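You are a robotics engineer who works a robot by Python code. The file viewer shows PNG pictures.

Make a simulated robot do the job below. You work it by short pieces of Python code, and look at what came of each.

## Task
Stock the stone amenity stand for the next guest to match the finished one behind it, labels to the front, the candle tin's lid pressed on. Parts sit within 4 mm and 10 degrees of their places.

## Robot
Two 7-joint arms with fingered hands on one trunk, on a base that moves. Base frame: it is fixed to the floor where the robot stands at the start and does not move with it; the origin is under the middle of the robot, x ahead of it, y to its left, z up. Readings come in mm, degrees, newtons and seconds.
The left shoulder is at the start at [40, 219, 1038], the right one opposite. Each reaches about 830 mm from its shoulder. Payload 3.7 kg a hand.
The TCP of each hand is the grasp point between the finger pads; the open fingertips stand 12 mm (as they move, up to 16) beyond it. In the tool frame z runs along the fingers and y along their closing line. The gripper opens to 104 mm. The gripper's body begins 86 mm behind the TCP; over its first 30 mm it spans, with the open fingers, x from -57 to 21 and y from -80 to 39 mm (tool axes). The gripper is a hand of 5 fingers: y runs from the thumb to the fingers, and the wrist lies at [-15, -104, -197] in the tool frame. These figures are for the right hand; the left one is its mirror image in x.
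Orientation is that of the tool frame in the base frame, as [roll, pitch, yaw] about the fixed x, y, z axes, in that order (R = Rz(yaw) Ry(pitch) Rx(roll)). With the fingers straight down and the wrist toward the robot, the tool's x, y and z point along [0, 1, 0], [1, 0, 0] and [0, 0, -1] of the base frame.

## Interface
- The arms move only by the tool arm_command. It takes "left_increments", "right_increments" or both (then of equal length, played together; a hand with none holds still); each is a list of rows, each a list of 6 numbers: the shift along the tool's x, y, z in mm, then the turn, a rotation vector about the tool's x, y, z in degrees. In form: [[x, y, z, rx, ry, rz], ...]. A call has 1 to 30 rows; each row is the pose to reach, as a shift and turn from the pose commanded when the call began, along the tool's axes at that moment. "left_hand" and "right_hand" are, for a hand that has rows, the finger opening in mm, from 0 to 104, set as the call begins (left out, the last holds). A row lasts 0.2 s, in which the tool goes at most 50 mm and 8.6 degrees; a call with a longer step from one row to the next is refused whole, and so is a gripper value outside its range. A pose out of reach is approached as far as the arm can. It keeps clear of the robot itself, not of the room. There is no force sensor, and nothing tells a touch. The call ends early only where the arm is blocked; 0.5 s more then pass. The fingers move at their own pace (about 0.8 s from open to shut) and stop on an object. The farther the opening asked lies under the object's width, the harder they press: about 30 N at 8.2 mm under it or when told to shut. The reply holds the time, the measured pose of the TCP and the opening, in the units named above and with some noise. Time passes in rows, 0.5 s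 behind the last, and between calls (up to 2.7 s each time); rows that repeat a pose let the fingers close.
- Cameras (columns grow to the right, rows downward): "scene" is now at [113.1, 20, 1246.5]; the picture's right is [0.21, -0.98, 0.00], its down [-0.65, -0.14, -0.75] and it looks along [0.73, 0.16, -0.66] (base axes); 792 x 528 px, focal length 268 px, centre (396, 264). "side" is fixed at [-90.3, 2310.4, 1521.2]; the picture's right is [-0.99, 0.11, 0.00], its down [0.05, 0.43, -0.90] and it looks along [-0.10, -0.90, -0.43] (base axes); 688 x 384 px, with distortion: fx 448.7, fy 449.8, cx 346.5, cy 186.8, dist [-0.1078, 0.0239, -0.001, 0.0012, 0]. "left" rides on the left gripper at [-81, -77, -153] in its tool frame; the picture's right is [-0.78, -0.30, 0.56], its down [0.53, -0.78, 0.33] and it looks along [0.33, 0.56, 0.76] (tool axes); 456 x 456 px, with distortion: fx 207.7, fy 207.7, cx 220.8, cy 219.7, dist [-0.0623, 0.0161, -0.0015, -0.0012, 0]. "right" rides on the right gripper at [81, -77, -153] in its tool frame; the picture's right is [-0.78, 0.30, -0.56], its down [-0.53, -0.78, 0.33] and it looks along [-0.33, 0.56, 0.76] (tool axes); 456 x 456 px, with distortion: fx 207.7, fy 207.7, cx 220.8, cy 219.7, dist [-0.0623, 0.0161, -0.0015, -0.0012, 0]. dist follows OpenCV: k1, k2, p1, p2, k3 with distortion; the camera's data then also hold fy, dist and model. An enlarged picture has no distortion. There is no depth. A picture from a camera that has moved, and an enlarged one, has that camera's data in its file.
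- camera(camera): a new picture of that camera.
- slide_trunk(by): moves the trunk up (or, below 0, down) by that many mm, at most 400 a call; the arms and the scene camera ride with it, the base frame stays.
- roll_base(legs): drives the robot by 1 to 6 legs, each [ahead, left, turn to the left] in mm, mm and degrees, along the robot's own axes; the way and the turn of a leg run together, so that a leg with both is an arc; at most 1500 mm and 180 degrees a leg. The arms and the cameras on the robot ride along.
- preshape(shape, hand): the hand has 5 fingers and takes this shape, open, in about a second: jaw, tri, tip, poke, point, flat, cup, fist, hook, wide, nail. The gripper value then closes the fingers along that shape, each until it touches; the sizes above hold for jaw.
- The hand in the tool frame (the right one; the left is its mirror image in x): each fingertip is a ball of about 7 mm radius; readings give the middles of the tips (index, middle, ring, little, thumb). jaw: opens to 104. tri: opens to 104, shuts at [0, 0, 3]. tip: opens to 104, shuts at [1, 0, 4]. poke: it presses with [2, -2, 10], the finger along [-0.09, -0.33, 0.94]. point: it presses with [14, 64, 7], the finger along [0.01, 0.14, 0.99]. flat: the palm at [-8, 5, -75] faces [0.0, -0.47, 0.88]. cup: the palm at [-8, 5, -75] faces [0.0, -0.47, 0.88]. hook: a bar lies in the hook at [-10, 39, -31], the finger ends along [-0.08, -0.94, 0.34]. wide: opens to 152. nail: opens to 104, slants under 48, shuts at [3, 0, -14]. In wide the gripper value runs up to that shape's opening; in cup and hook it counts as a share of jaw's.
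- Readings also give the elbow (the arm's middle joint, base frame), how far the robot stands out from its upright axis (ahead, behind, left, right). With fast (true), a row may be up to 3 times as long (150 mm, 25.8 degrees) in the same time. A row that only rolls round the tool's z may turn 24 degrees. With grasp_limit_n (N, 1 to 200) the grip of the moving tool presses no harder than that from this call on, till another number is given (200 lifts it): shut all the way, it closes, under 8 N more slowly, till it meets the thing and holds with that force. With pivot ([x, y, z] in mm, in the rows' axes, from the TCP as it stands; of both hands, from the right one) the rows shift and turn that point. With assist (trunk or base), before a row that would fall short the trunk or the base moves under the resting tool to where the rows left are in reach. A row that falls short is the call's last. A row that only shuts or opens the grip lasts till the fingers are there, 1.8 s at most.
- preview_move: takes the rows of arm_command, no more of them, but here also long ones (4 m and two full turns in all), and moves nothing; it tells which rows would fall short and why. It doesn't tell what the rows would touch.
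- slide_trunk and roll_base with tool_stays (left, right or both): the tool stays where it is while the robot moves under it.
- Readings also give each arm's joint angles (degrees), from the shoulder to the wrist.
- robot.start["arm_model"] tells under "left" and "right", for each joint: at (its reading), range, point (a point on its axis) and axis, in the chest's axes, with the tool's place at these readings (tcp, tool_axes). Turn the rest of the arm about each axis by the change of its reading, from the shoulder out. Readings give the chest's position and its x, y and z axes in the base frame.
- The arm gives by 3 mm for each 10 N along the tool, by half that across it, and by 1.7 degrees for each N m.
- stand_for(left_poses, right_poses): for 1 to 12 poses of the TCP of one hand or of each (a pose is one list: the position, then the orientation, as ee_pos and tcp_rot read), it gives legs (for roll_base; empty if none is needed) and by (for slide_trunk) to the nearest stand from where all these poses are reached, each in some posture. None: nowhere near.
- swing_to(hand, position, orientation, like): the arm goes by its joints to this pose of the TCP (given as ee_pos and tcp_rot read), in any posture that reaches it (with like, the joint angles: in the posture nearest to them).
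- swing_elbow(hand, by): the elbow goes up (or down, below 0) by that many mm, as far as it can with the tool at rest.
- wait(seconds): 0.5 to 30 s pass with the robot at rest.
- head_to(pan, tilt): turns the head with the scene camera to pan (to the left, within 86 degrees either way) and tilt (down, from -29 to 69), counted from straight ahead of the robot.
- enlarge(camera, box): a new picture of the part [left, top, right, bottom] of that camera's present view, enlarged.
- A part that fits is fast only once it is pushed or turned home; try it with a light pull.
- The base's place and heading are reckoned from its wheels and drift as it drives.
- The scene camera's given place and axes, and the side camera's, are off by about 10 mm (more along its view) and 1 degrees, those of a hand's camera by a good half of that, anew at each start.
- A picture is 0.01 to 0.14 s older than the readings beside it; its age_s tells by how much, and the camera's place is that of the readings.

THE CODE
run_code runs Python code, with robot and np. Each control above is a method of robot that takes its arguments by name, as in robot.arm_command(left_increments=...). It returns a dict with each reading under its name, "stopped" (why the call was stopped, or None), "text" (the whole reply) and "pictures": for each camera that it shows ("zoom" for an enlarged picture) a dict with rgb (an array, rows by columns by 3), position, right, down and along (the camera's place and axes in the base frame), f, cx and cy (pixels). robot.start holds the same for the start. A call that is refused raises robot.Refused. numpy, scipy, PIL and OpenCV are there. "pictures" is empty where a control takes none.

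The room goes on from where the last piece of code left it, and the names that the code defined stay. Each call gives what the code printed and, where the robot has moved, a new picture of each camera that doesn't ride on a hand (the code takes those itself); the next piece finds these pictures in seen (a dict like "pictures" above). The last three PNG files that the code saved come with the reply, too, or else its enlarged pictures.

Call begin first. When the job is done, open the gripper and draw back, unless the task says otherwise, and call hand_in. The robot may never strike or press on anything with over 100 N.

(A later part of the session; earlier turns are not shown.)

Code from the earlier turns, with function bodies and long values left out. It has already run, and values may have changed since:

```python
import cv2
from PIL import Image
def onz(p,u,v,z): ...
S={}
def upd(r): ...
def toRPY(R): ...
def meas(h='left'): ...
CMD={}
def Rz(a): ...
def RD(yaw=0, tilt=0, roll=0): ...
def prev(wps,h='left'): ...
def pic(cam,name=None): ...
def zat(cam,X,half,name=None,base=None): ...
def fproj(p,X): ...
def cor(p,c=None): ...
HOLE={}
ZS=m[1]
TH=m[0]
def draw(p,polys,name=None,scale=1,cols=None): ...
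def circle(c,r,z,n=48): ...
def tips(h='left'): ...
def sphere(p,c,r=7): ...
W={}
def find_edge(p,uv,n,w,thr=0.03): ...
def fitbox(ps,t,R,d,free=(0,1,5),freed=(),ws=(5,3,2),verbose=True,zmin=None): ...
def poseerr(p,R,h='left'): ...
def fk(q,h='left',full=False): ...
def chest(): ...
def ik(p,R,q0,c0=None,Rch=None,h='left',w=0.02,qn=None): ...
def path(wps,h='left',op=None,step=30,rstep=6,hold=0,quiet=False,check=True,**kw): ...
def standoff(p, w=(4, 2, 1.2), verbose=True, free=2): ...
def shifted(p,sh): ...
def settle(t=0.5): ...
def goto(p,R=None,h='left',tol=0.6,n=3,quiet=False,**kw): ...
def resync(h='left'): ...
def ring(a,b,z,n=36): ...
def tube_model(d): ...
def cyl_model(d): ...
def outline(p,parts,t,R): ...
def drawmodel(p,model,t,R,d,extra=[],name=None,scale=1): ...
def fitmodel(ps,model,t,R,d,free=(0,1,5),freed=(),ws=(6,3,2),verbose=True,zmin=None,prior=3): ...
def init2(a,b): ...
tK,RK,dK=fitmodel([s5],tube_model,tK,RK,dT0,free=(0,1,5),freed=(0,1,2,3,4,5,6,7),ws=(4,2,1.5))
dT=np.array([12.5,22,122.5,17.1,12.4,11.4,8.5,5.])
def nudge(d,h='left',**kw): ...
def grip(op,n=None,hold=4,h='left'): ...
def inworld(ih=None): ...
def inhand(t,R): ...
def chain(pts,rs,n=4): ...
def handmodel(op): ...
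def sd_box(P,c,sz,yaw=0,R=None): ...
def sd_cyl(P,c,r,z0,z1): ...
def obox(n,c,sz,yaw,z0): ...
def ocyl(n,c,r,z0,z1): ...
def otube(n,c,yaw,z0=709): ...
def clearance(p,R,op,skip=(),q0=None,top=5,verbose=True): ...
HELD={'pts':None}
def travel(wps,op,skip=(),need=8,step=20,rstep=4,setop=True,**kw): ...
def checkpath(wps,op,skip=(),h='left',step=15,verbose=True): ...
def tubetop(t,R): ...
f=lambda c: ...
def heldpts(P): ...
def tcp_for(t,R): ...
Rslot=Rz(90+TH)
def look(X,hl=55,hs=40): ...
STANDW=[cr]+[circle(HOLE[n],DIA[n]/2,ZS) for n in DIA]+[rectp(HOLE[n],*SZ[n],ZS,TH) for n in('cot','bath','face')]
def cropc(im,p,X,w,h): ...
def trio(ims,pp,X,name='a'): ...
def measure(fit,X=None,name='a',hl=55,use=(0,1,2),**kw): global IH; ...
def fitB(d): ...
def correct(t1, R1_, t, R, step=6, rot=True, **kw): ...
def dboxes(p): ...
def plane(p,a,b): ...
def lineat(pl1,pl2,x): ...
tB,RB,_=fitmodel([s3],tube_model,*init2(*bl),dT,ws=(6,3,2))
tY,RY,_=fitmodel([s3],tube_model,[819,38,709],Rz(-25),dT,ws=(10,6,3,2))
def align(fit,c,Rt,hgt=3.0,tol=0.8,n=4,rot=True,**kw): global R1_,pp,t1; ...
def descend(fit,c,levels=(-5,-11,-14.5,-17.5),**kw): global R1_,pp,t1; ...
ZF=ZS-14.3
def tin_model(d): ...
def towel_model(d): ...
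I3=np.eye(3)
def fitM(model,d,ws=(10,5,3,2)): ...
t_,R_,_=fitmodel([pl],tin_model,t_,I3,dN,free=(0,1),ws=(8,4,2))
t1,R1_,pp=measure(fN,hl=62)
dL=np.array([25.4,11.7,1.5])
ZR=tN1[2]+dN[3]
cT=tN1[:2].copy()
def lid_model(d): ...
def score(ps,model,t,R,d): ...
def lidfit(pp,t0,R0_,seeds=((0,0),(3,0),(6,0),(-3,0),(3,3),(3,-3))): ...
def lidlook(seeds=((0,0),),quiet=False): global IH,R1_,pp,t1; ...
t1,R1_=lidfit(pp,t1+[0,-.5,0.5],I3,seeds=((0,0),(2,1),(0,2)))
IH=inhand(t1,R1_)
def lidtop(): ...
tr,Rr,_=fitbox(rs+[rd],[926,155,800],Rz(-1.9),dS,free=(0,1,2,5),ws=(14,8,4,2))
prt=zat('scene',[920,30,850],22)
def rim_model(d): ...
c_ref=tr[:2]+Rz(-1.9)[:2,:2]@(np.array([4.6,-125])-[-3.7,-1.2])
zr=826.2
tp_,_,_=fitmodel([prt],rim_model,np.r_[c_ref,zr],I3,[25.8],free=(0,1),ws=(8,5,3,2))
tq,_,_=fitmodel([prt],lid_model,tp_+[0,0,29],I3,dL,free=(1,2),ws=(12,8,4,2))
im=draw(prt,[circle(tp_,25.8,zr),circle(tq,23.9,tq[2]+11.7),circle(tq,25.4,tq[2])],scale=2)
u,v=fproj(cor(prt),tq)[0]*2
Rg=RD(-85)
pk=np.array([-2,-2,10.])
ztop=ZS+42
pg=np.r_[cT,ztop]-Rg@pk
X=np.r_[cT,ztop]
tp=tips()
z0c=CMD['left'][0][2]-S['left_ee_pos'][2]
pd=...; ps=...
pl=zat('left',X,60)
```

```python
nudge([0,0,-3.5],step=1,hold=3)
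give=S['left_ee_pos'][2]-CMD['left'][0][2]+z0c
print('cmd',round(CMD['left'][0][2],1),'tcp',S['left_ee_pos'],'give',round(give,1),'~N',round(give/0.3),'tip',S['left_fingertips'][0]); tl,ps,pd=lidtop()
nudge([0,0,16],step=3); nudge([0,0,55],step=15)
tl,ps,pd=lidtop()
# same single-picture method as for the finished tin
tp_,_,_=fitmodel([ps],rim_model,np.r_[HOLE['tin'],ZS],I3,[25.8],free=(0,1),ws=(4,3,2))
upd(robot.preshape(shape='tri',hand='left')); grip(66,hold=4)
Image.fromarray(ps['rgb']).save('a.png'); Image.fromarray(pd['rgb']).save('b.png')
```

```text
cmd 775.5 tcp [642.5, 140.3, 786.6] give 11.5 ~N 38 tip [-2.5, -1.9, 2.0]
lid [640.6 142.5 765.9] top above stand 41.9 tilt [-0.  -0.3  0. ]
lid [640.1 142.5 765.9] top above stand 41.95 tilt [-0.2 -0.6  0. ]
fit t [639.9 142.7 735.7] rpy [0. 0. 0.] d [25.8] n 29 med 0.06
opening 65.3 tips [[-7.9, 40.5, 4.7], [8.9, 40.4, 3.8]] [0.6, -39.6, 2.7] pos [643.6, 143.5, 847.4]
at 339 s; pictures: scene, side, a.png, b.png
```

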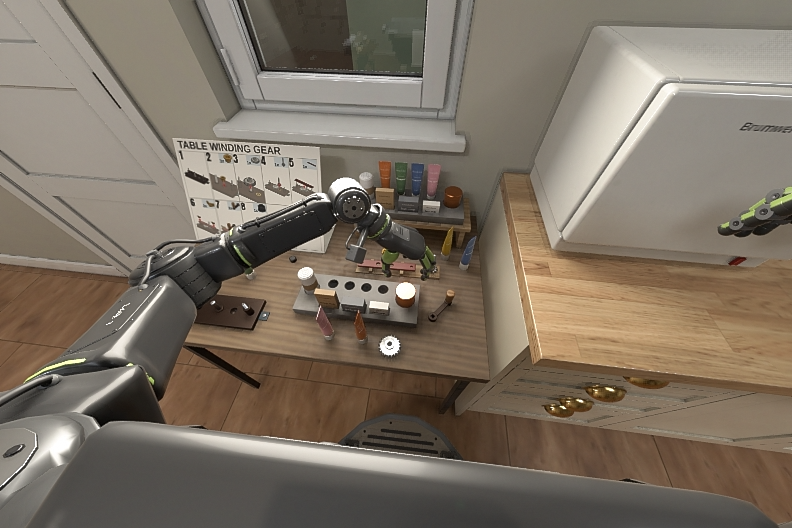

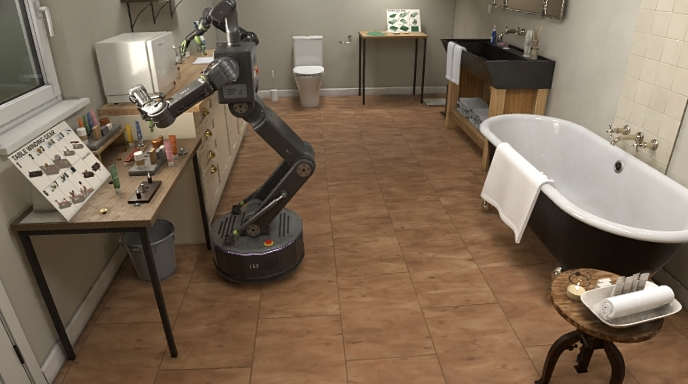

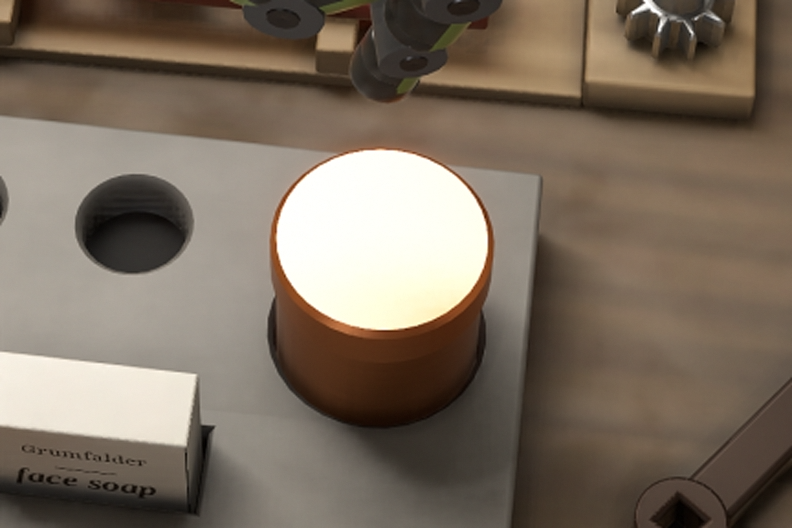

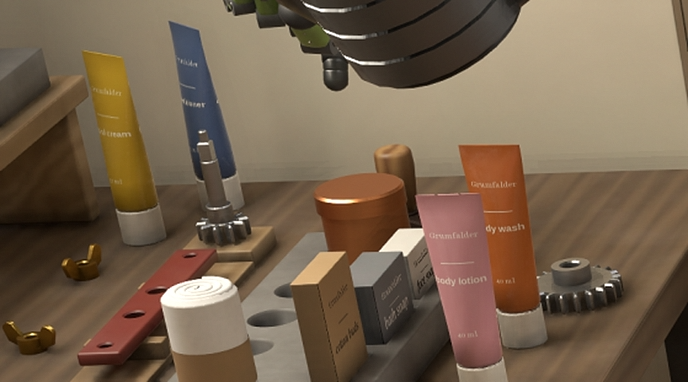

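```python
resync(); Rg=RD(-85)
goto(np.r_[cT+[1.8,0.3],800],Rg,op=66,step=10,n=1)
goto(np.r_[cT+[1.8,0.3],778.5],Rg,step=4,n=1)
grip(54,10,hold=1); grip(0,10,hold=4)
pa=(zat('left',X,60),zat('scene',X,24),zat('side',X,22))
nudge([0,0,6.5],step=1.5,hold=2,quiet=False)
pb=(zat('left',X,60),zat('scene',X,24),zat('side',X,22))
t_,_,_=fitmodel([pb[1],pb[2]],lid_model,np.r_[cT,ZR-2],I3,dL,free=(0,1,2),ws=(8,4,2),prior=6); print('top above stand',t_[2]+11.7-ZS)
trio([p['rgb'] for p in pa],pa,X,'a'); trio([p['rgb'] for p in pb],pb,X,'b')
```

```text
t 341.0 left pos [643.0, 142.5, 801.0] rot [-179.8, 0.0, 5.0] open 65.3 q [56.0, 29.2, -68.0, 92.9, 79.5, -62.5, -31.9] elbow [474.7, 486.5, 985.4] chest [191.6, 126.6, 1138.6]
   left to go [-0.9  0.6 -1. ] [-0.2, -0.02, -0.0] iters 1 off [0.3 0.1 2.1]
t 343.5 left pos [641.5, 143.4, 778.8] rot [179.8, -0.3, 5.0] open 65.3 q [53.7, 29.0, -68.5, 91.4, 78.4, -60.1, -34.1] elbow [468.7, 487.5, 974.8] chest [191.6, 126.7, 1138.6]
   left to go [ 0.6 -0.3 -0.3] [0.17, 0.32, 0.0] iters 1 off [0.6 1.1 0.8]
opening 53.7 tips [[-8.7, 33.3, 3.9], [8.0, 34.2, 3.1]] [-0.7, -35.0, 2.8] pos [641.0, 143.0, 779.1]
opening 44.6 tips [[-9.3, 29.5, 3.6], [8.9, 29.4, 4.5]] [-0.1, -29.7, 3.5] pos [641.1, 143.1, 778.9]
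t 347.8 left pos [643.3, 142.3, 784.8] rot [179.8, -0.2, 5.0] open 44.6 q [54.3, 29.1, -68.3, 91.9, 78.7, -60.9, -33.4] elbow [470.8, 484.5, 975.6] chest [191.7, 126.6, 1138.6]
   err [ 0.6 -1.9 -1. ] [-0.  -0.4  0. ]
fit t [640.2 142.9 771.9] rpy [0. 0. 0.] d [25.4 11.7  1.5] n 235 med 0.28
top above stand 47.95084296188827
at 348 s; pictures: scene, side, a.png, b.png
```

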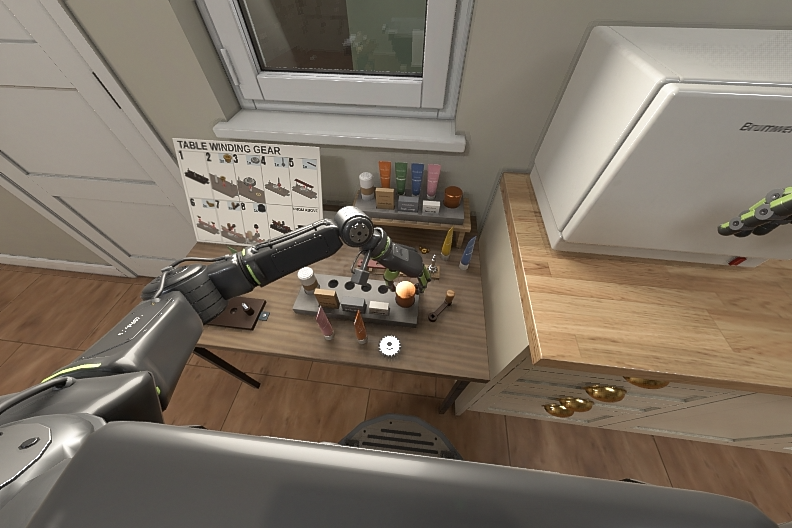

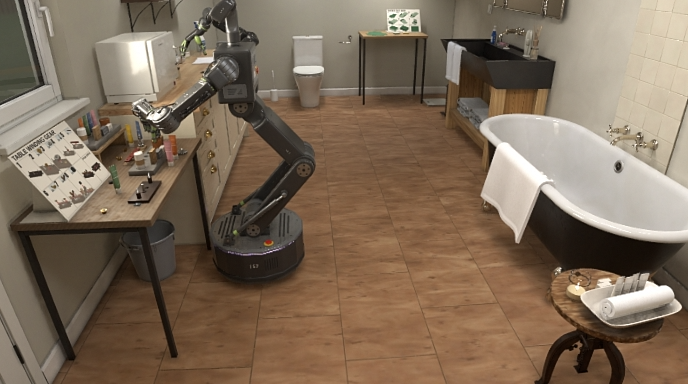

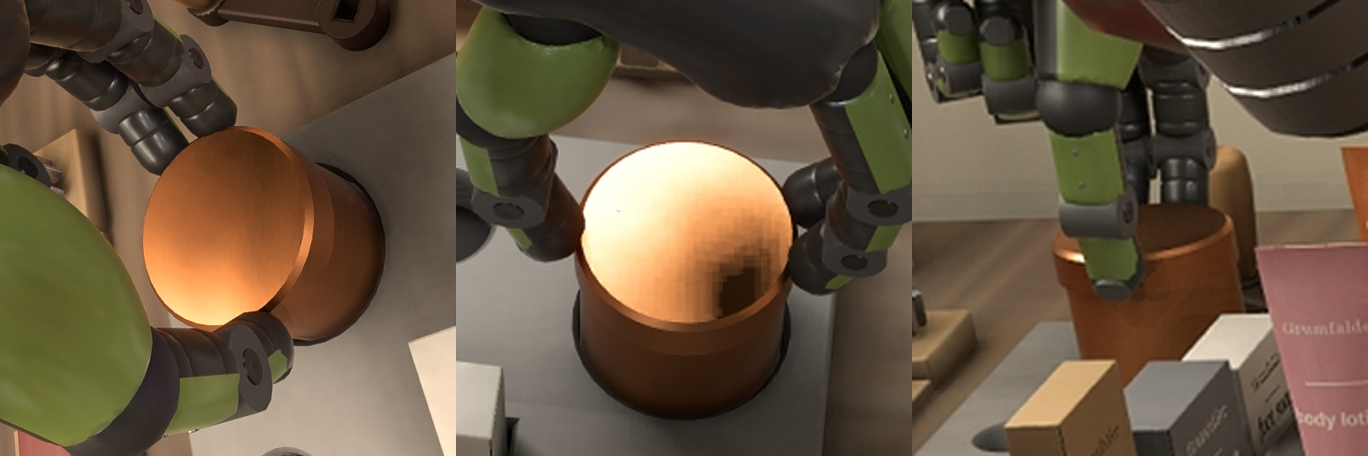

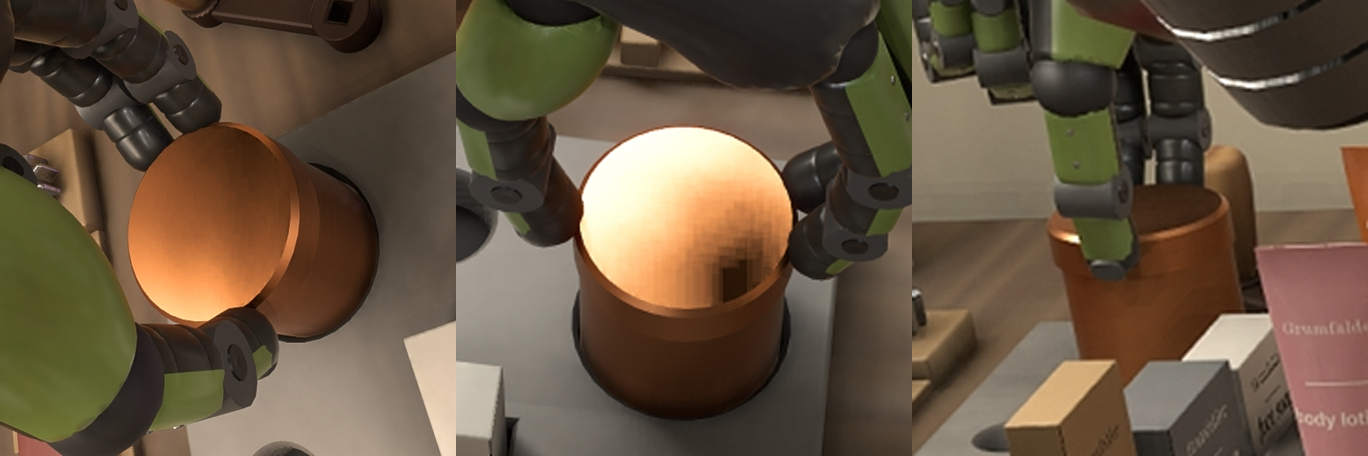

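```python
nudge([0,0,-7.5],step=1.5,hold=1); print(S['left_ee_pos'])
grip(53,hold=3); grip(65,hold=2)
nudge([0,0,35],step=6); tl,ps,pd=lidtop()
fT=fitM(tube_model,dT,ws=(8,4,2))
def tube_pick(name,t,R,hyaw,via,op=26,depth=23):
    global t_,R_
    Rg=RD(hyaw); zt_=709+122.5
    travel(via+[(np.r_[t[:2],zt_+55],Rg),(np.r_[t[:2],zt_+25],Rg)],op)
    settle()
    pl=zat('left',t+[0,0,85],60); t_,R_,_=fT([pl],t,R,free=(0,1,5))
    c,mg=checkpath([(np.r_[t_[:2],zt_-depth],Rg)],op,skip=(name,))
    if c<4: raise RuntimeError('tight')
    goto(np.r_[(t_[:2]+t[:2])/2,zt_-depth],Rg,step=6,n=1)
    pl=zat('left',t+[0,0,75],65); ps=zat('scene',t+[0,0,85],40); pd=zat('side',t+[0,0,85],32)
    t_,R_,_=fT([pl],t_,R_,free=(0,1,5)); print('in hand',inhand(t_,R_)[0],'top',inhand(t_+[0,0,100],R_)[0])
    pp=(pl,ps,pd); trio([drawmodel(p,tube_model,t_ if p is pl else t,R_,dT) for p in pp],pp,t+[0,0,85])
resync()
tube_pick('pink',tK,RK,-90.8,[([630,160,890],None)])
```

```text
[644.1, 143.4, 777.8]
opening 52.7 tips [[-8.2, 34.7, 4.2], [9.3, 32.5, 4.0]] [0.4, -35.3, 3.8] pos [642.9, 144.0, 778.3]
opening 64.5 tips [[-9.4, 39.8, 3.8], [9.1, 38.7, 4.2]] [0.4, -39.8, 2.7] pos [642.9, 144.0, 778.3]
lid [640.4 142.5 765.9] top above stand 41.97 tilt [-0.2 -0.6  0. ]
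clearance (17.4, 'index', 'pink', array([534., 323., 856.])) joint margin 22
t 358.1 left pos [534.7, 324.7, 856.6] rot [-179.7, -0.2, -0.6] open 26.3 q [48.0, 67.6, -57.6, 120.2, 100.0, -64.7, -48.2] elbow [342.6, 633.5, 1053.4] chest [190.7, 128.3, 1137.5]
   err [0.7 1.9 0.1] [ 0.3 -0.2  0.2]
fit t [534.2 321.6 709. ] rpy [ 0.   0.  -0.8] d [ 12.5  22.  122.5  17.1  12.4  11.4   8.5   5. ] n 140 med 0.15
clearance (21.0, 'index', 'orange', array([534., 322., 808.])) joint margin 24
t 361.4 left pos [533.5, 321.1, 809.2] rot [179.8, 0.2, -1.1] open 26.3 q [42.9, 65.3, -60.1, 116.8, 96.3, -60.4, -52.1] elbow [342.2, 626.9, 1036.1] chest [190.8, 128.3, 1137.5]
   left to go [ 0.6  1.1 -0.7] [0.2, -0.2, 0.3] iters 1 off [-0.1 -2.6  0. ]
fit t [533.8 323.2 709. ] rpy [ 0.   0.  -0.9] d [ 12.5  22.  122.5  17.1  12.4  11.4   8.5   5. ] n 136 med 0.17
in hand [  0.6  -2.4 100.2] top [ 0.2 -2.1  0.2]
at 361 s; pictures: scene, side, a.png
```

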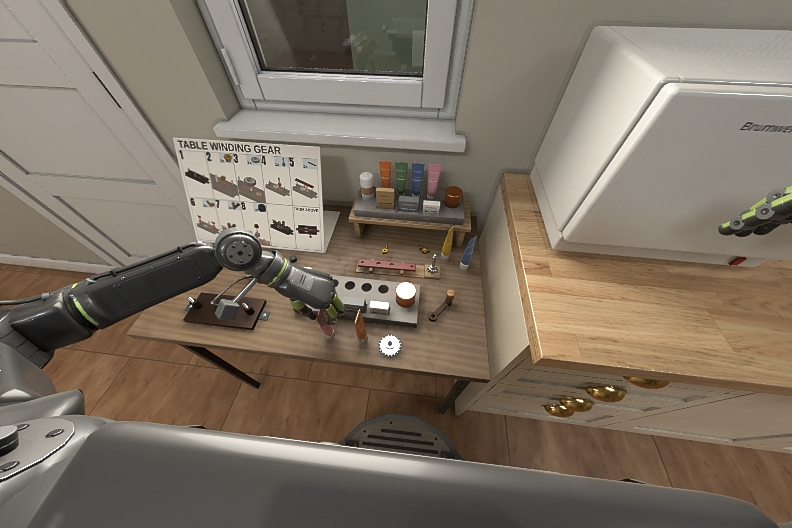

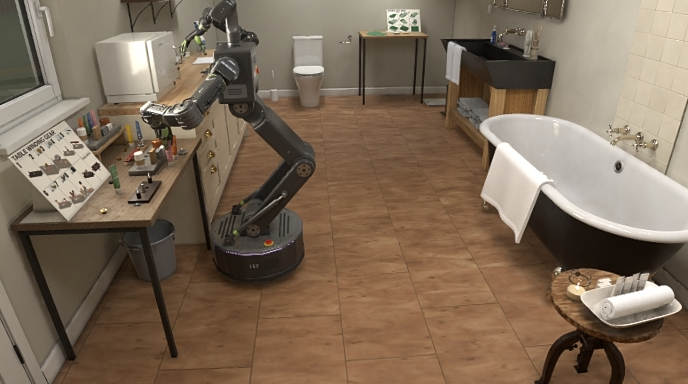

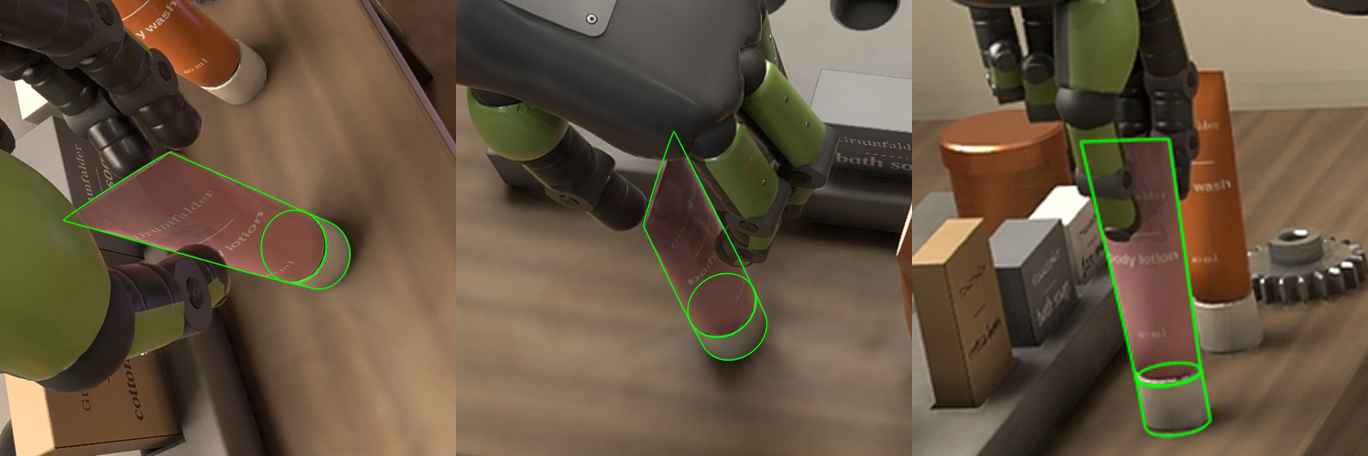

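```python
def tube_take(name,hole,via):
    global IH,t1,R1_,pp
    ih=inhand(t_+[0,0,100],R_)[0]; d=np.array([ih[0],ih[1]+0.6,0])
    if np.linalg.norm(d)>0.7: nudge(meas()[1]@d)
    grip(15,8,hold=1); grip(0,8,hold=4)
    pl0=zat('left',t_+[0,0,75],65); t0,R0_,_=fT([pl0],t_,R_,free=(0,1,3,4,5)); IH=inhand(t0,R0_); print('in hand',IH[0])
    heldpts(np.vstack([ring(13,13,z,8) for z in(0,25,50)]+[ring(15,8,80,8)]))
    nudge([0,0,20],step=7)
    Rt=Rslot if (IH[1].T@np.array([0,1,0]))[1]<0 else Rslot@Rz(180)
    pg,Rg=tcp_for(np.r_[HOLE[hole],ZS+12],Rt); print('hand',toRPY(Rg))
    assert Rg[0,1]>0.95
    travel(via+[(pg+[0,0,60],Rg),(pg,Rg)],8,skip=(name,),setop=False,need=4,step=25,rstep=5)
    t1,R1_,pp=measure(fT,X=inworld()[0]+[0,0,40],hl=62); print('off',t1-np.r_[HOLE[hole],ZS],toRPY(R1_))
    trio([drawmodel(p,tube_model,t1,R1_,dT,STANDW) for p in pp],pp,t1+[0,0,45])
    return Rt
Rt=tube_take('pink','h4',[([534,323,920],None),([640,270,925],RD(-35))])
```

```text
opening 13.9 tips [[-9.2, 13.6, 3.7], [9.2, 13.2, 3.6]] [-0.9, -14.6, 3.4] pos [534.9, 321.6, 810.3]
opening 7.3 tips [[-9.4, 10.1, 4.3], [8.5, 10.0, 3.8]] [0.6, -10.6, 3.1] pos [534.9, 321.7, 810.2]
fit t [534.7 323.7 709. ] rpy [ 1.   0.2 -1.9] d [ 12.5  22.  122.5  17.1  12.4  11.4   8.5   5. ] n 129 med 0.17
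in hand [  0.2  -2.3 101.2]
hand [178.8   0.   88.9]
clearance (24.4, 'held', 'cot', array([587., 296., 922.])) joint margin 17
t 371.6 left pos [665.0, 203.5, 849.9] rot [178.9, 0.0, 88.4] open 6.1 q [56.9, 31.7, -70.5, 115.2, 28.2, -90.0, 70.7] elbow [470.9, 499.5, 993.3] chest [191.5, 126.4, 1139.9]
   err [0.3 2.  1. ] [ 0.2 -0.1 -0.3]
left stand shift [0.38, 0.55, -0.59] n 108 med 0.09
fit t [667.8 203.9 745.3] rpy [ 0.1 -0.  87.6] d [ 12.5  22.  122.5  17.1  12.4  11.4   8.5   5. ] n 130 med 0.17
fit t [667.1 202.6 748.7] rpy [ 0.1 -0.  87.6] d [ 12.5  22.  122.5  17.1  12.4  11.4   8.5   5. ] n 122 med 0.23
fit t [666.6 203.7 749.5] rpy [ 0.1 -0.  87.6] d [ 12.5  22.  122.5  17.1  12.4  11.4   8.5   5. ] n 131 med 0.68
fit t [666.9 203.  749.1] rpy [-0.6 -0.8 87.5] d [ 12.5  22.  122.5  17.1  12.4  11.4   8.5   5. ] n 390 med 0.27
off [ 2.4 -1.2 13.5] [-0.6 -0.8 87.5]
at 372 s; pictures: scene, side, a.png
```

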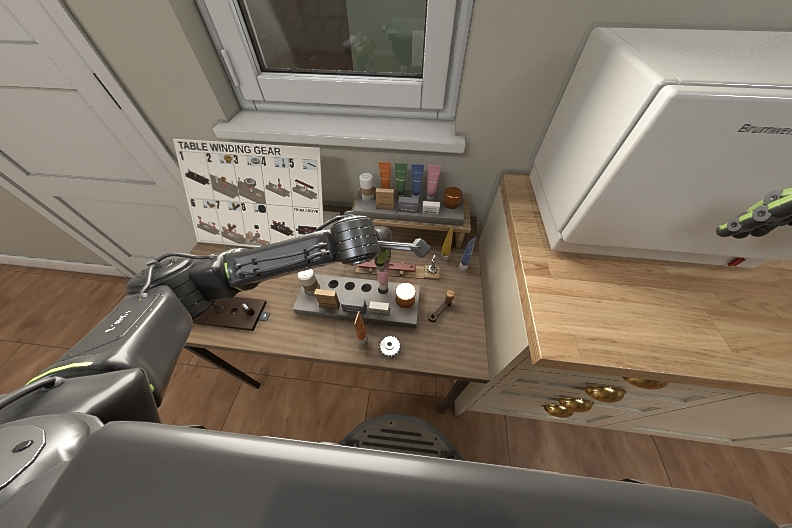

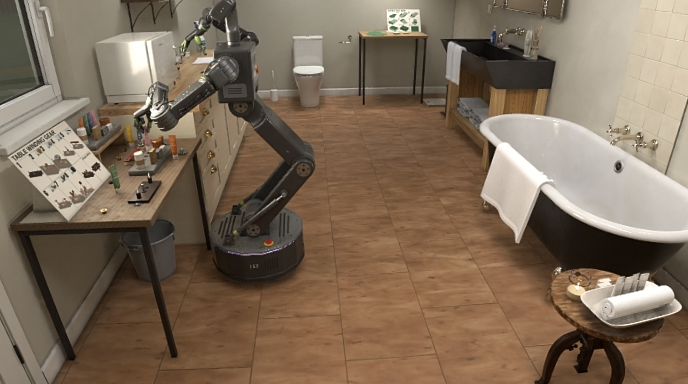

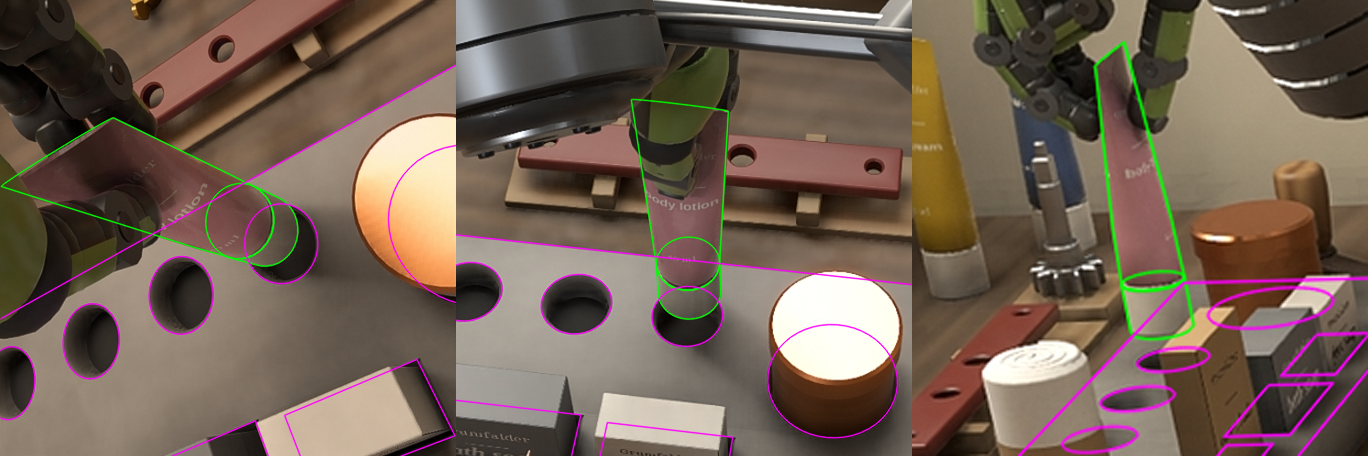

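```python
def measure(fit,X=None,name='a',hl=55,use=(0,1,2),up=5,**kw):
    global IH
    t0,R0_=inworld(); X=t0+[0,0,up] if X is None else X
    pl,ps,pd=look(X,hl); sh=standoff(pl,free=3,w=(4,2,1.2,1.2),verbose=False)
    if np.linalg.norm(sh)>4.5: print('   odd stand shift',sh); sh=sh*0
    pl=shifted(pl,sh); pp=(pl,ps,pd)
    t1,R1_,_=fit([pp[i] for i in use],t0,R0_,free=range(6),**kw); IH=inhand(t1,R1_)
    return t1,R1_,pp
def tube_insert(hole,Rt):
    ok=align(fT,HOLE[hole],Rt,tol=1.0,hl=62,up=40,n=5)
    if ok: descend(fT,HOLE[hole],levels=(-3.5,-10,-14.8),hl=62,up=50)
    trio([drawmodel(p,tube_model,t1,R1_,dT,STANDW) for p in pp],pp,t1+[0,0,55])
tube_insert('h4',Rt)
```

```text
hover off [-0.5  0.2  3. ] rpy [ 0.4 -0.1 88.1]
  aim -3.5 off [ 0.   0.7 -2.9] rpy [-0.  -0.3 88.3] tcp z 832.3 cmd 831.9 in hand [ 1.  -0.6 99.5] open 6.4
  aim -10 off [-0.  -0.1 -9.1] rpy [-0.7 -0.1 89. ] tcp z 826.2 cmd 824.8 in hand [ 2.3  1.3 99.6] open 6.4
  aim -14.8 off [ -0.3  -0.1 -15. ] rpy [-0.4 -0.2 88.6] tcp z 819.8 cmd 819.1 in hand [ 0.2 -0.1 99.2] open 6.4
at 377 s; pictures: scene, side, a.png
```

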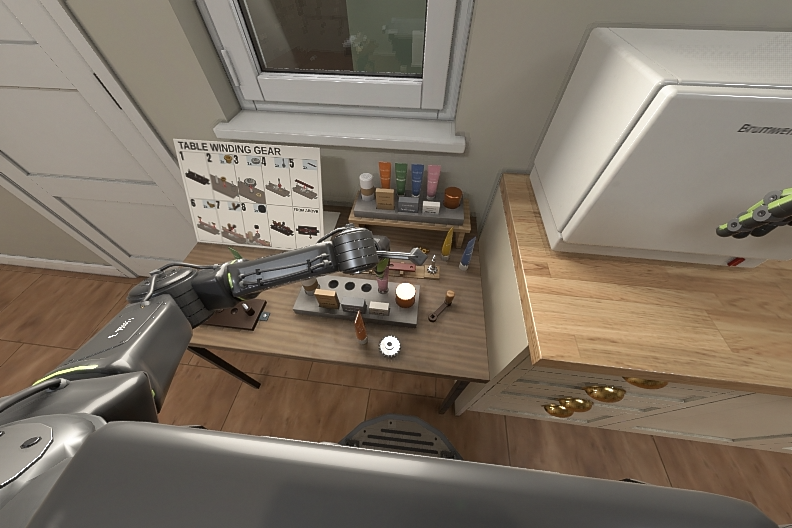

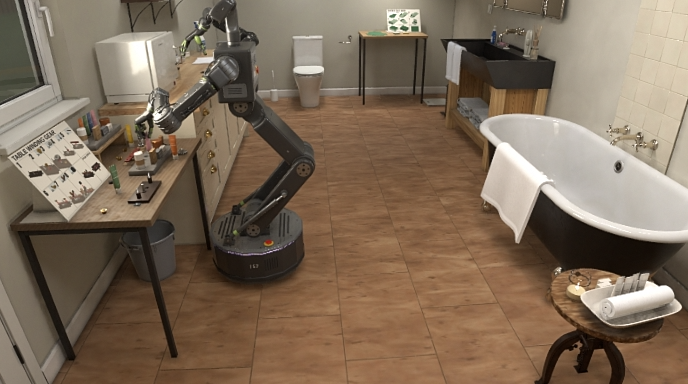

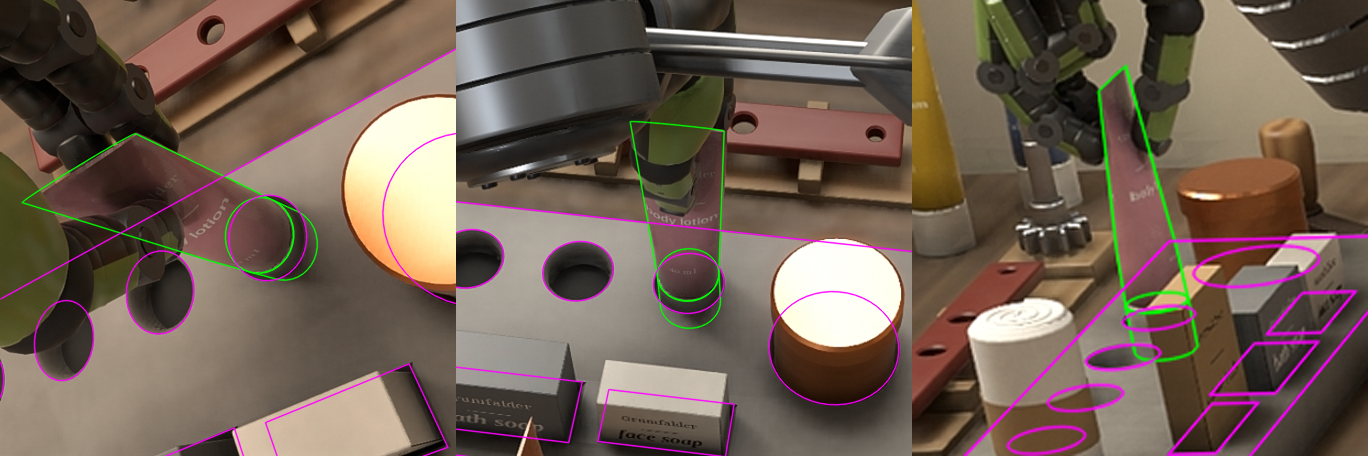

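```python
def tube_release(name,hole):
    grip(12,hold=3); grip(24,hold=2)
    nudge([0,0,42],step=6); HELD['pts']=None
    otube(name,HOLE[hole],90+TH,ZF); resync()
    nudge([0,0,20],step=10)
    X=np.r_[HOLE[hole],780]; pl,ps,pd=look(X,62); pl=shifted(pl,standoff(pl,verbose=False))
    t,R,_=fT([pl,ps,pd],np.r_[HOLE[hole],ZF],Rslot,free=range(6),zmin=ZS+1,verbose=False); print(name,'off',t-np.r_[HOLE[hole],ZS],toRPY(R))
tube_release('pink','h4')
travel([([690,90,930],RD(-10))],24); settle()
bb=pic('left'); bb['cam']='left'; sb=pic('scene'); sb['cam']='scene'
W['u1']=zat('left',[795,5,790],60); W['us']=zat('scene',[795,5,780],44); W['ud']=zat('side',[795,5,780],32)
for p in(W['u1'],W['us']): fT([p],tB,RB,free=(0,1,5)); fT([p],tY,RY,free=(0,1,5))
print('white cab base',onz(cor(W['k2']),485,135,905),onz(cor(W['k2']),441,0,905))
for yaw,roll in[(48,0),(48,-10),(48,-15),(48,-20),(40,-15),(33,-15),(33,-10)]:
    print(yaw,roll); clearance(np.r_[tB[:2],811],RD(yaw,0,roll),22,skip=('blue',),top=5)
Image.fromarray(np.hstack([W['u1']['rgb'],W['us']['rgb'][36:-36,170:626]])).save('a.png'); Image.fromarray(cv2.resize(bb['rgb'],None,fx=2,fy=2,interpolation=cv2.INTER_CUBIC)).save('b.png')
```

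```text
opening 11.9 tips [[-8.3, 13.0, 3.8], [7.9, 13.0, 4.2]] [-0.5, -14.2, 3.0] pos [663.9, 205.5, 820.2]
opening 23.0 tips [[-9.0, 18.7, 3.6], [8.0, 18.1, 3.9]] [-0.4, -19.3, 3.3] pos [663.9, 205.3, 820.3]
pink off [ -0.1  -0.  -15.7] [ 0.   0.2 89.8]
clearance (33.8, 'thumb', 'pink', array([667., 191., 888.])) joint margin 19
t 384.0 left pos [689.2, 91.5, 928.9] rot [179.8, 0.1, 80.3] open 23.0 q [69.2, 12.7, -68.3, 101.1, 37.0, -95.0, 64.2] elbow [529.6, 395.3, 1034.5] chest [193.2, 126.2, 1138.6]
   err [-0.8  1.5 -1.1] [-0.1 -0.2  0.3]
fit t [781.8 -18.8 709. ] rpy [  0.    0.  -42.3] d [ 12.5  22.  122.5  17.1  12.4  11.4   8.5   5. ] n 144 med 0.18
fit t [812.7  37.  709. ] rpy [  0.    0.  -30.7] d [ 12.5  22.  122.5  17.1  12.4  11.4   8.5   5. ] n 142 med 0.12
fit t [782.4 -20.5 709. ] rpy [  0.    0.  -42.1] d [ 12.5  22.  122.5  17.1  12.4  11.4   8.5   5. ] n 144 med 0.12
fit t [813.3  35.2 709. ] rpy [  0.    0.  -30.1] d [ 12.5  22.  122.5  17.1  12.4  11.4   8.5   5. ] n 146 med 0.24
white cab base [ 695.9 -166.7  905. ] [ 937.4 -174.4  905. ]
48 0
[783. -20. 811.] q [ 74. -23. -90.  35.  41. -84. 110.] ikerr 36.5 margin 0 | [(-13.9, 'cam', 'white'), (6.2, 'middle', 'yellow'), (9.5, 'index', 'yellow'), (12.2, 'wrist', 'white'), (13.6, 'ring', 'yellow')]
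48 -10
[783. -20. 811.] q [ 73. -23. -90.  36.  37. -82. 117.] ikerr 17.3 margin 0 | [(4.3, 'middle', 'yellow'), (5.1, 'cam', 'white'), (9.0, 'index', 'yellow'), (9.7, 'ring', 'yellow'), (24.8, 'little', 'yellow')]
48 -15
[783. -20. 811.] q [ 72. -23. -90.  37.  34. -81. 120.] ikerr 8.1 margin 0 | [(3.3, 'middle', 'yellow'), (8.5, 'ring', 'yellow'), (8.6, 'index', 'yellow'), (15.1, 'cam', 'white'), (24.8, 'little', 'yellow')]
48 -20
[783. -20. 811.] q [ 66. -23. -79.  38.  19. -82. 120.] ikerr 0.1 margin 0 | [(2.4, 'middle', 'yellow'), (8.0, 'ring', 'yellow'), (8.2, 'index', 'yellow'), (25.3, 'cam', 'white'), (25.3, 'little', 'yellow')]
40 -15
[783. -20. 811.] q [ 66. -23. -75.  38.  18. -81. 108.] ikerr 0.0 margin 0 | [(2.8, 'middle', 'yellow'), (3.9, 'ring', 'yellow'), (10.2, 'index', 'yellow'), (17.2, 'little', 'yellow'), (19.3, 'cam', 'white')]
33 -15
[783. -20. 811.] q [ 64. -19. -74.  45.  17. -79. 103.] ikerr 0.0 margin 4 | [(2.5, 'ring', 'yellow'), (3.1, 'middle', 'yellow'), (11.1, 'little', 'yellow'), (12.7, 'index', 'yellow'), (24.3, 'cam', 'white')]
33 -10
[783. -20. 811.] q [ 69. -23. -81.  35.  27. -78. 101.] ikerr 0.1 margin 0 | [(4.6, 'middle', 'yellow'), (5.8, 'ring', 'yellow'), (11.6, 'cam', 'white'), (13.0, 'little', 'yellow'), (14.3, 'index', 'yellow')]
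at 385 s; pictures: scene, side, a.png, b.png
```

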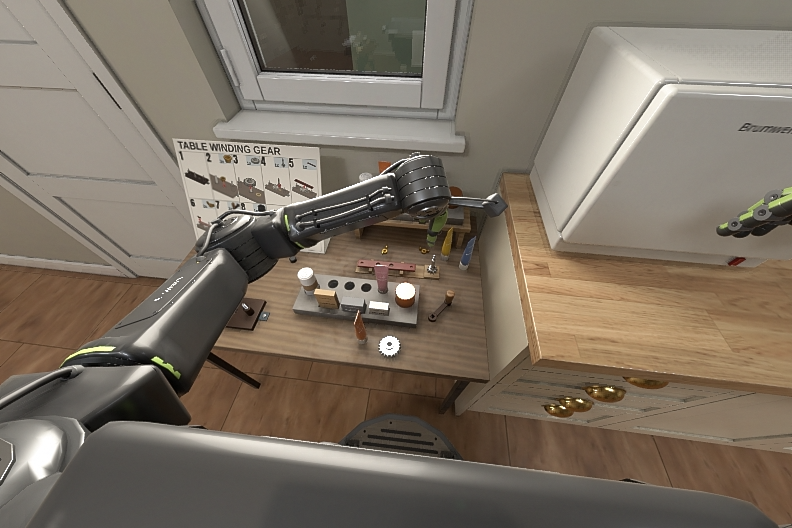

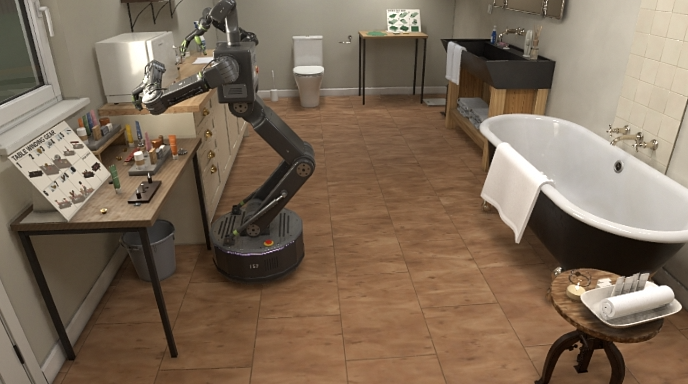

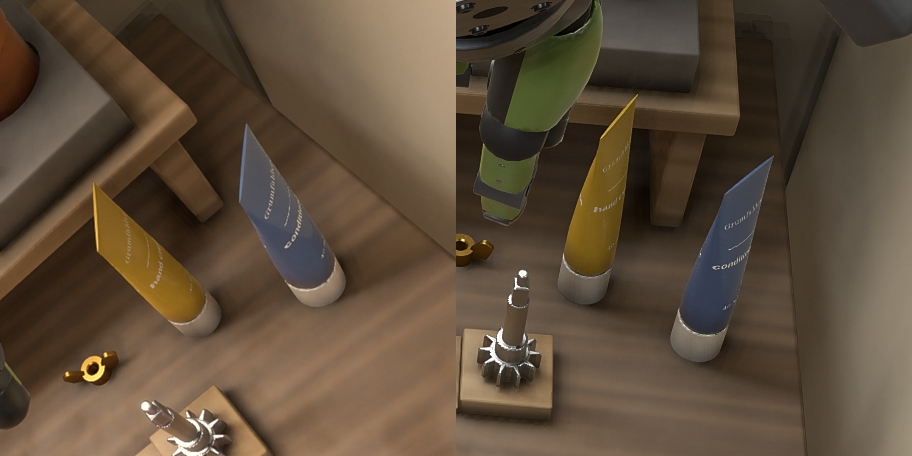

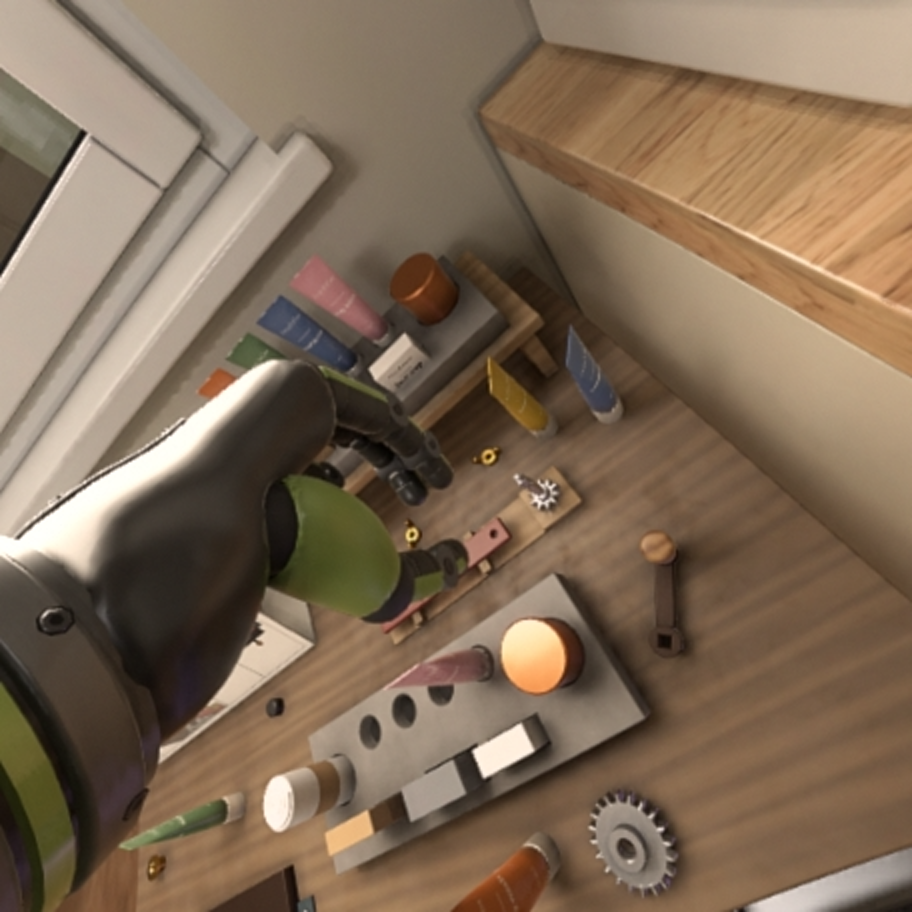

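```python
tB=np.array([782.3,-20.0,709]); RB=Rz(-42.1); otube('blue',tB,-42.1); otube('yellow',[813.2,35.6],-30.2)
cz=S['chest position'][2]
for dz in(0,-80,-130):
    S['chest position'][2]=cz+dz
    for yaw,roll in[(-132,25),(-132,35),(-132,45),(-120,25),(-120,35)]:
        print(dz,yaw,roll,end=' '); clearance(np.r_[tB[:2],811],RD(yaw,0,roll),22,skip=('blue',),top=4,q0=[70,0,-70,45,85,-60,-60])
S['chest position'][2]=cz
```

```text
0 -132 25 [782. -20. 811.] q [  74.  -19.  -60.    8.   97.  -69. -126.] ikerr 12.8 margin 4 | [(20.9, 'thumb', 'yellow'), (35.6, 'little', 'counter'), (38.7, 'ring', 'counter'), (42.6, 'middle', 'counter')]
0 -132 35 [782. -20. 811.] q [  68.  -12.  -58.   22.   97.  -65. -128.] ikerr 0.1 margin 11 | [(19.4, 'thumb', 'yellow'), (42.7, 'little', 'counter'), (44.1, 'ring', 'counter'), (46.7, 'thumb', 'riser')]
0 -132 45 [782. -20. 811.] q [  60.   -4.  -57.   40.   96.  -57. -129.] ikerr 0.0 margin 19 | [(17.4, 'thumb', 'yellow'), (20.4, 'cam', 'pink'), (46.4, 'thumb', 'riser'), (49.5, 'ring', 'counter')]
0 -120 25 [782. -20. 811.] q [  70.  -15.  -62.   20.   94.  -63. -109.] ikerr 0.1 margin 8 | [(23.1, 'thumb', 'yellow'), (35.0, 'little', 'counter'), (35.3, 'ring', 'counter'), (35.7, 'middle', 'counter')]
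0 -120 35 [782. -20. 811.] q [  63.   -4.  -64.   43.   91.  -53. -104.] ikerr 0.0 margin 19 | [(22.7, 'thumb', 'yellow'), (38.7, 'middle', 'counter'), (39.3, 'ring', 'counter'), (40.2, 'little', 'counter')]
-80 -132 25 [782. -20. 811.] q [  81.  -20.  -58.    8.   98.  -77. -120.] ikerr 4.3 margin 3 | [(20.9, 'thumb', 'yellow'), (35.6, 'little', 'counter'), (38.7, 'ring', 'counter'), (42.6, 'middle', 'counter')]
-80 -132 35 [782. -20. 811.] q [  72.   -6.  -59.   37.   96.  -69. -113.] ikerr 0.0 margin 17 | [(19.4, 'thumb', 'yellow'), (42.7, 'little', 'counter'), (44.1, 'ring', 'counter'), (46.7, 'thumb', 'riser')]
-80 -132 45 [782. -20. 811.] q [  66.    0.  -58.   51.   95.  -60. -116.] ikerr 0.0 margin 23 | [(17.4, 'thumb', 'yellow'), (20.4, 'cam', 'pink'), (46.4, 'thumb', 'riser'), (49.5, 'ring', 'counter')]
-80 -120 25 [782. -20. 811.] q [ 75.  -9. -63.  35.  93. -67. -95.] ikerr 0.0 margin 14 | [(23.1, 'thumb', 'yellow'), (35.0, 'little', 'counter'), (35.3, 'ring', 'counter'), (35.7, 'middle', 'counter')]
-80 -120 35 [782. -20. 811.] q [ 70.  -1. -64.  52.  90. -58. -93.] ikerr 0.0 margin 22 | [(22.7, 'thumb', 'yellow'), (38.7, 'middle', 'counter'), (39.3, 'ring', 'counter'), (40.2, 'little', 'counter')]
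-130 -132 25 [782. -20. 811.] q [  86.  -20.  -57.    8.   98.  -81. -117.] ikerr 2.3 margin 3 | [(20.9, 'thumb', 'yellow'), (35.6, 'little', 'counter'), (38.7, 'ring', 'counter'), (42.6, 'middle', 'counter')]
-130 -132 35 [782. -20. 811.] q [  76.   -5.  -59.   40.   97.  -71. -108.] ikerr 0.0 margin 18 | [(19.4, 'thumb', 'yellow'), (42.7, 'little', 'counter'), (44.1, 'ring', 'counter'), (46.7, 'thumb', 'riser')]
-130 -132 45 [782. -20. 811.] q [  70.    1.  -58.   54.   96.  -63. -110.] ikerr 0.0 margin 24 | [(17.4, 'thumb', 'yellow'), (20.4, 'cam', 'pink'), (41.9, 'forearm', 'pink'), (46.4, 'thumb', 'riser')]
-130 -120 25 [782. -20. 811.] q [ 80.  -8. -62.  37.  94. -71. -91.] ikerr 0.0 margin 15 | [(23.1, 'thumb', 'yellow'), (35.0, 'little', 'counter'), (35.3, 'ring', 'counter'), (35.7, 'middle', 'counter')]
-130 -120 35 [782. -20. 811.] q [ 74.  -0. -63.  55.  90. -61. -88.] ikerr 0.0 margin 23 | [(22.7, 'thumb', 'yellow'), (38.7, 'middle', 'counter'), (39.3, 'ring', 'counter'), (40.2, 'little', 'counter')]
at 385 s; pictures: none, as the robot has not moved
```

```python
travel([([680,90,985],RD(-60))],24)
upd(robot.slide_trunk(by=-70)); resync(); resync('right')
Rg=RD(-131,0,38)
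travel([([720,40,915],RD(-100,0,25)),([770,-10,885],Rg),([782.3,-20,858],Rg)],24,step=15,rstep=3); settle()
pl=zat('left',tB+[0,0,85],60); t_,R_,_=fT([pl],tB,RB,free=(0,1,5))
checkpath([(np.r_[tB[:2],810],Rg)],24,skip=('blue',)); prev([(np.r_[tB[:2],810],Rg)])
pd=zat('side',tB+[0,0,100],32); ps=zat('scene',tB+[0,0,100],40); pp=(pl,ps,pd)
trio([drawmodel(p,tube_model,t_ if p is pl else tB,R_,dT) for p in pp],pp,tB+[0,0,100])
```

```text
clearance (119.6, 'thumb', 'pink', array([689.,  90., 936.])) joint margin 23
t 387.6 left pos [679.7, 91.7, 986.4] rot [179.7, -0.1, 30.2] open 23.0 q [73.9, 19.4, -60.2, 96.1, 70.0, -78.2, 9.2] elbow [528.4, 436.7, 1068.6] chest [193.3, 126.5, 1138.3]
   err [-0.3  1.7  1.4] [-0.2 -0.2  0.2]
clearance (14.3, 'index', 'blue', array([782., -20., 858.])) joint margin 20
t 396.4 left pos [781.3, -19.0, 857.4] rot [-179.7, -38.1, -41.3] open 23.0 q [73.7, -2.7, -60.3, 45.7, 97.2, -66.6, -108.3] elbow [536.4, 315.8, 986.9] chest [192.0, 125.8, 1065.4]
   err [-1.   1.  -0.6] [ 0.1 -0.2 -0.1]
fit t [780.4 -20.3 709. ] rpy [  0.    0.  -45.1] d [ 12.5  22.  122.5  17.1  12.4  11.4   8.5   5. ] n 128 med 0.22
clearance (18.3, 'thumb', 'yellow', array([782., -20., 810.])) joint margin 19
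every row is in reach
left fingertips at the last pose, as now bent (base frame): [[766.0, -31.0, 800.0], [776.0, -40.0, 811.0], [775.0, -5.0, 868.0], [779.0, -8.0, 880.0], [796.0, -7.0, 807.0]]
at 397 s; pictures: scene, side, a.png
```

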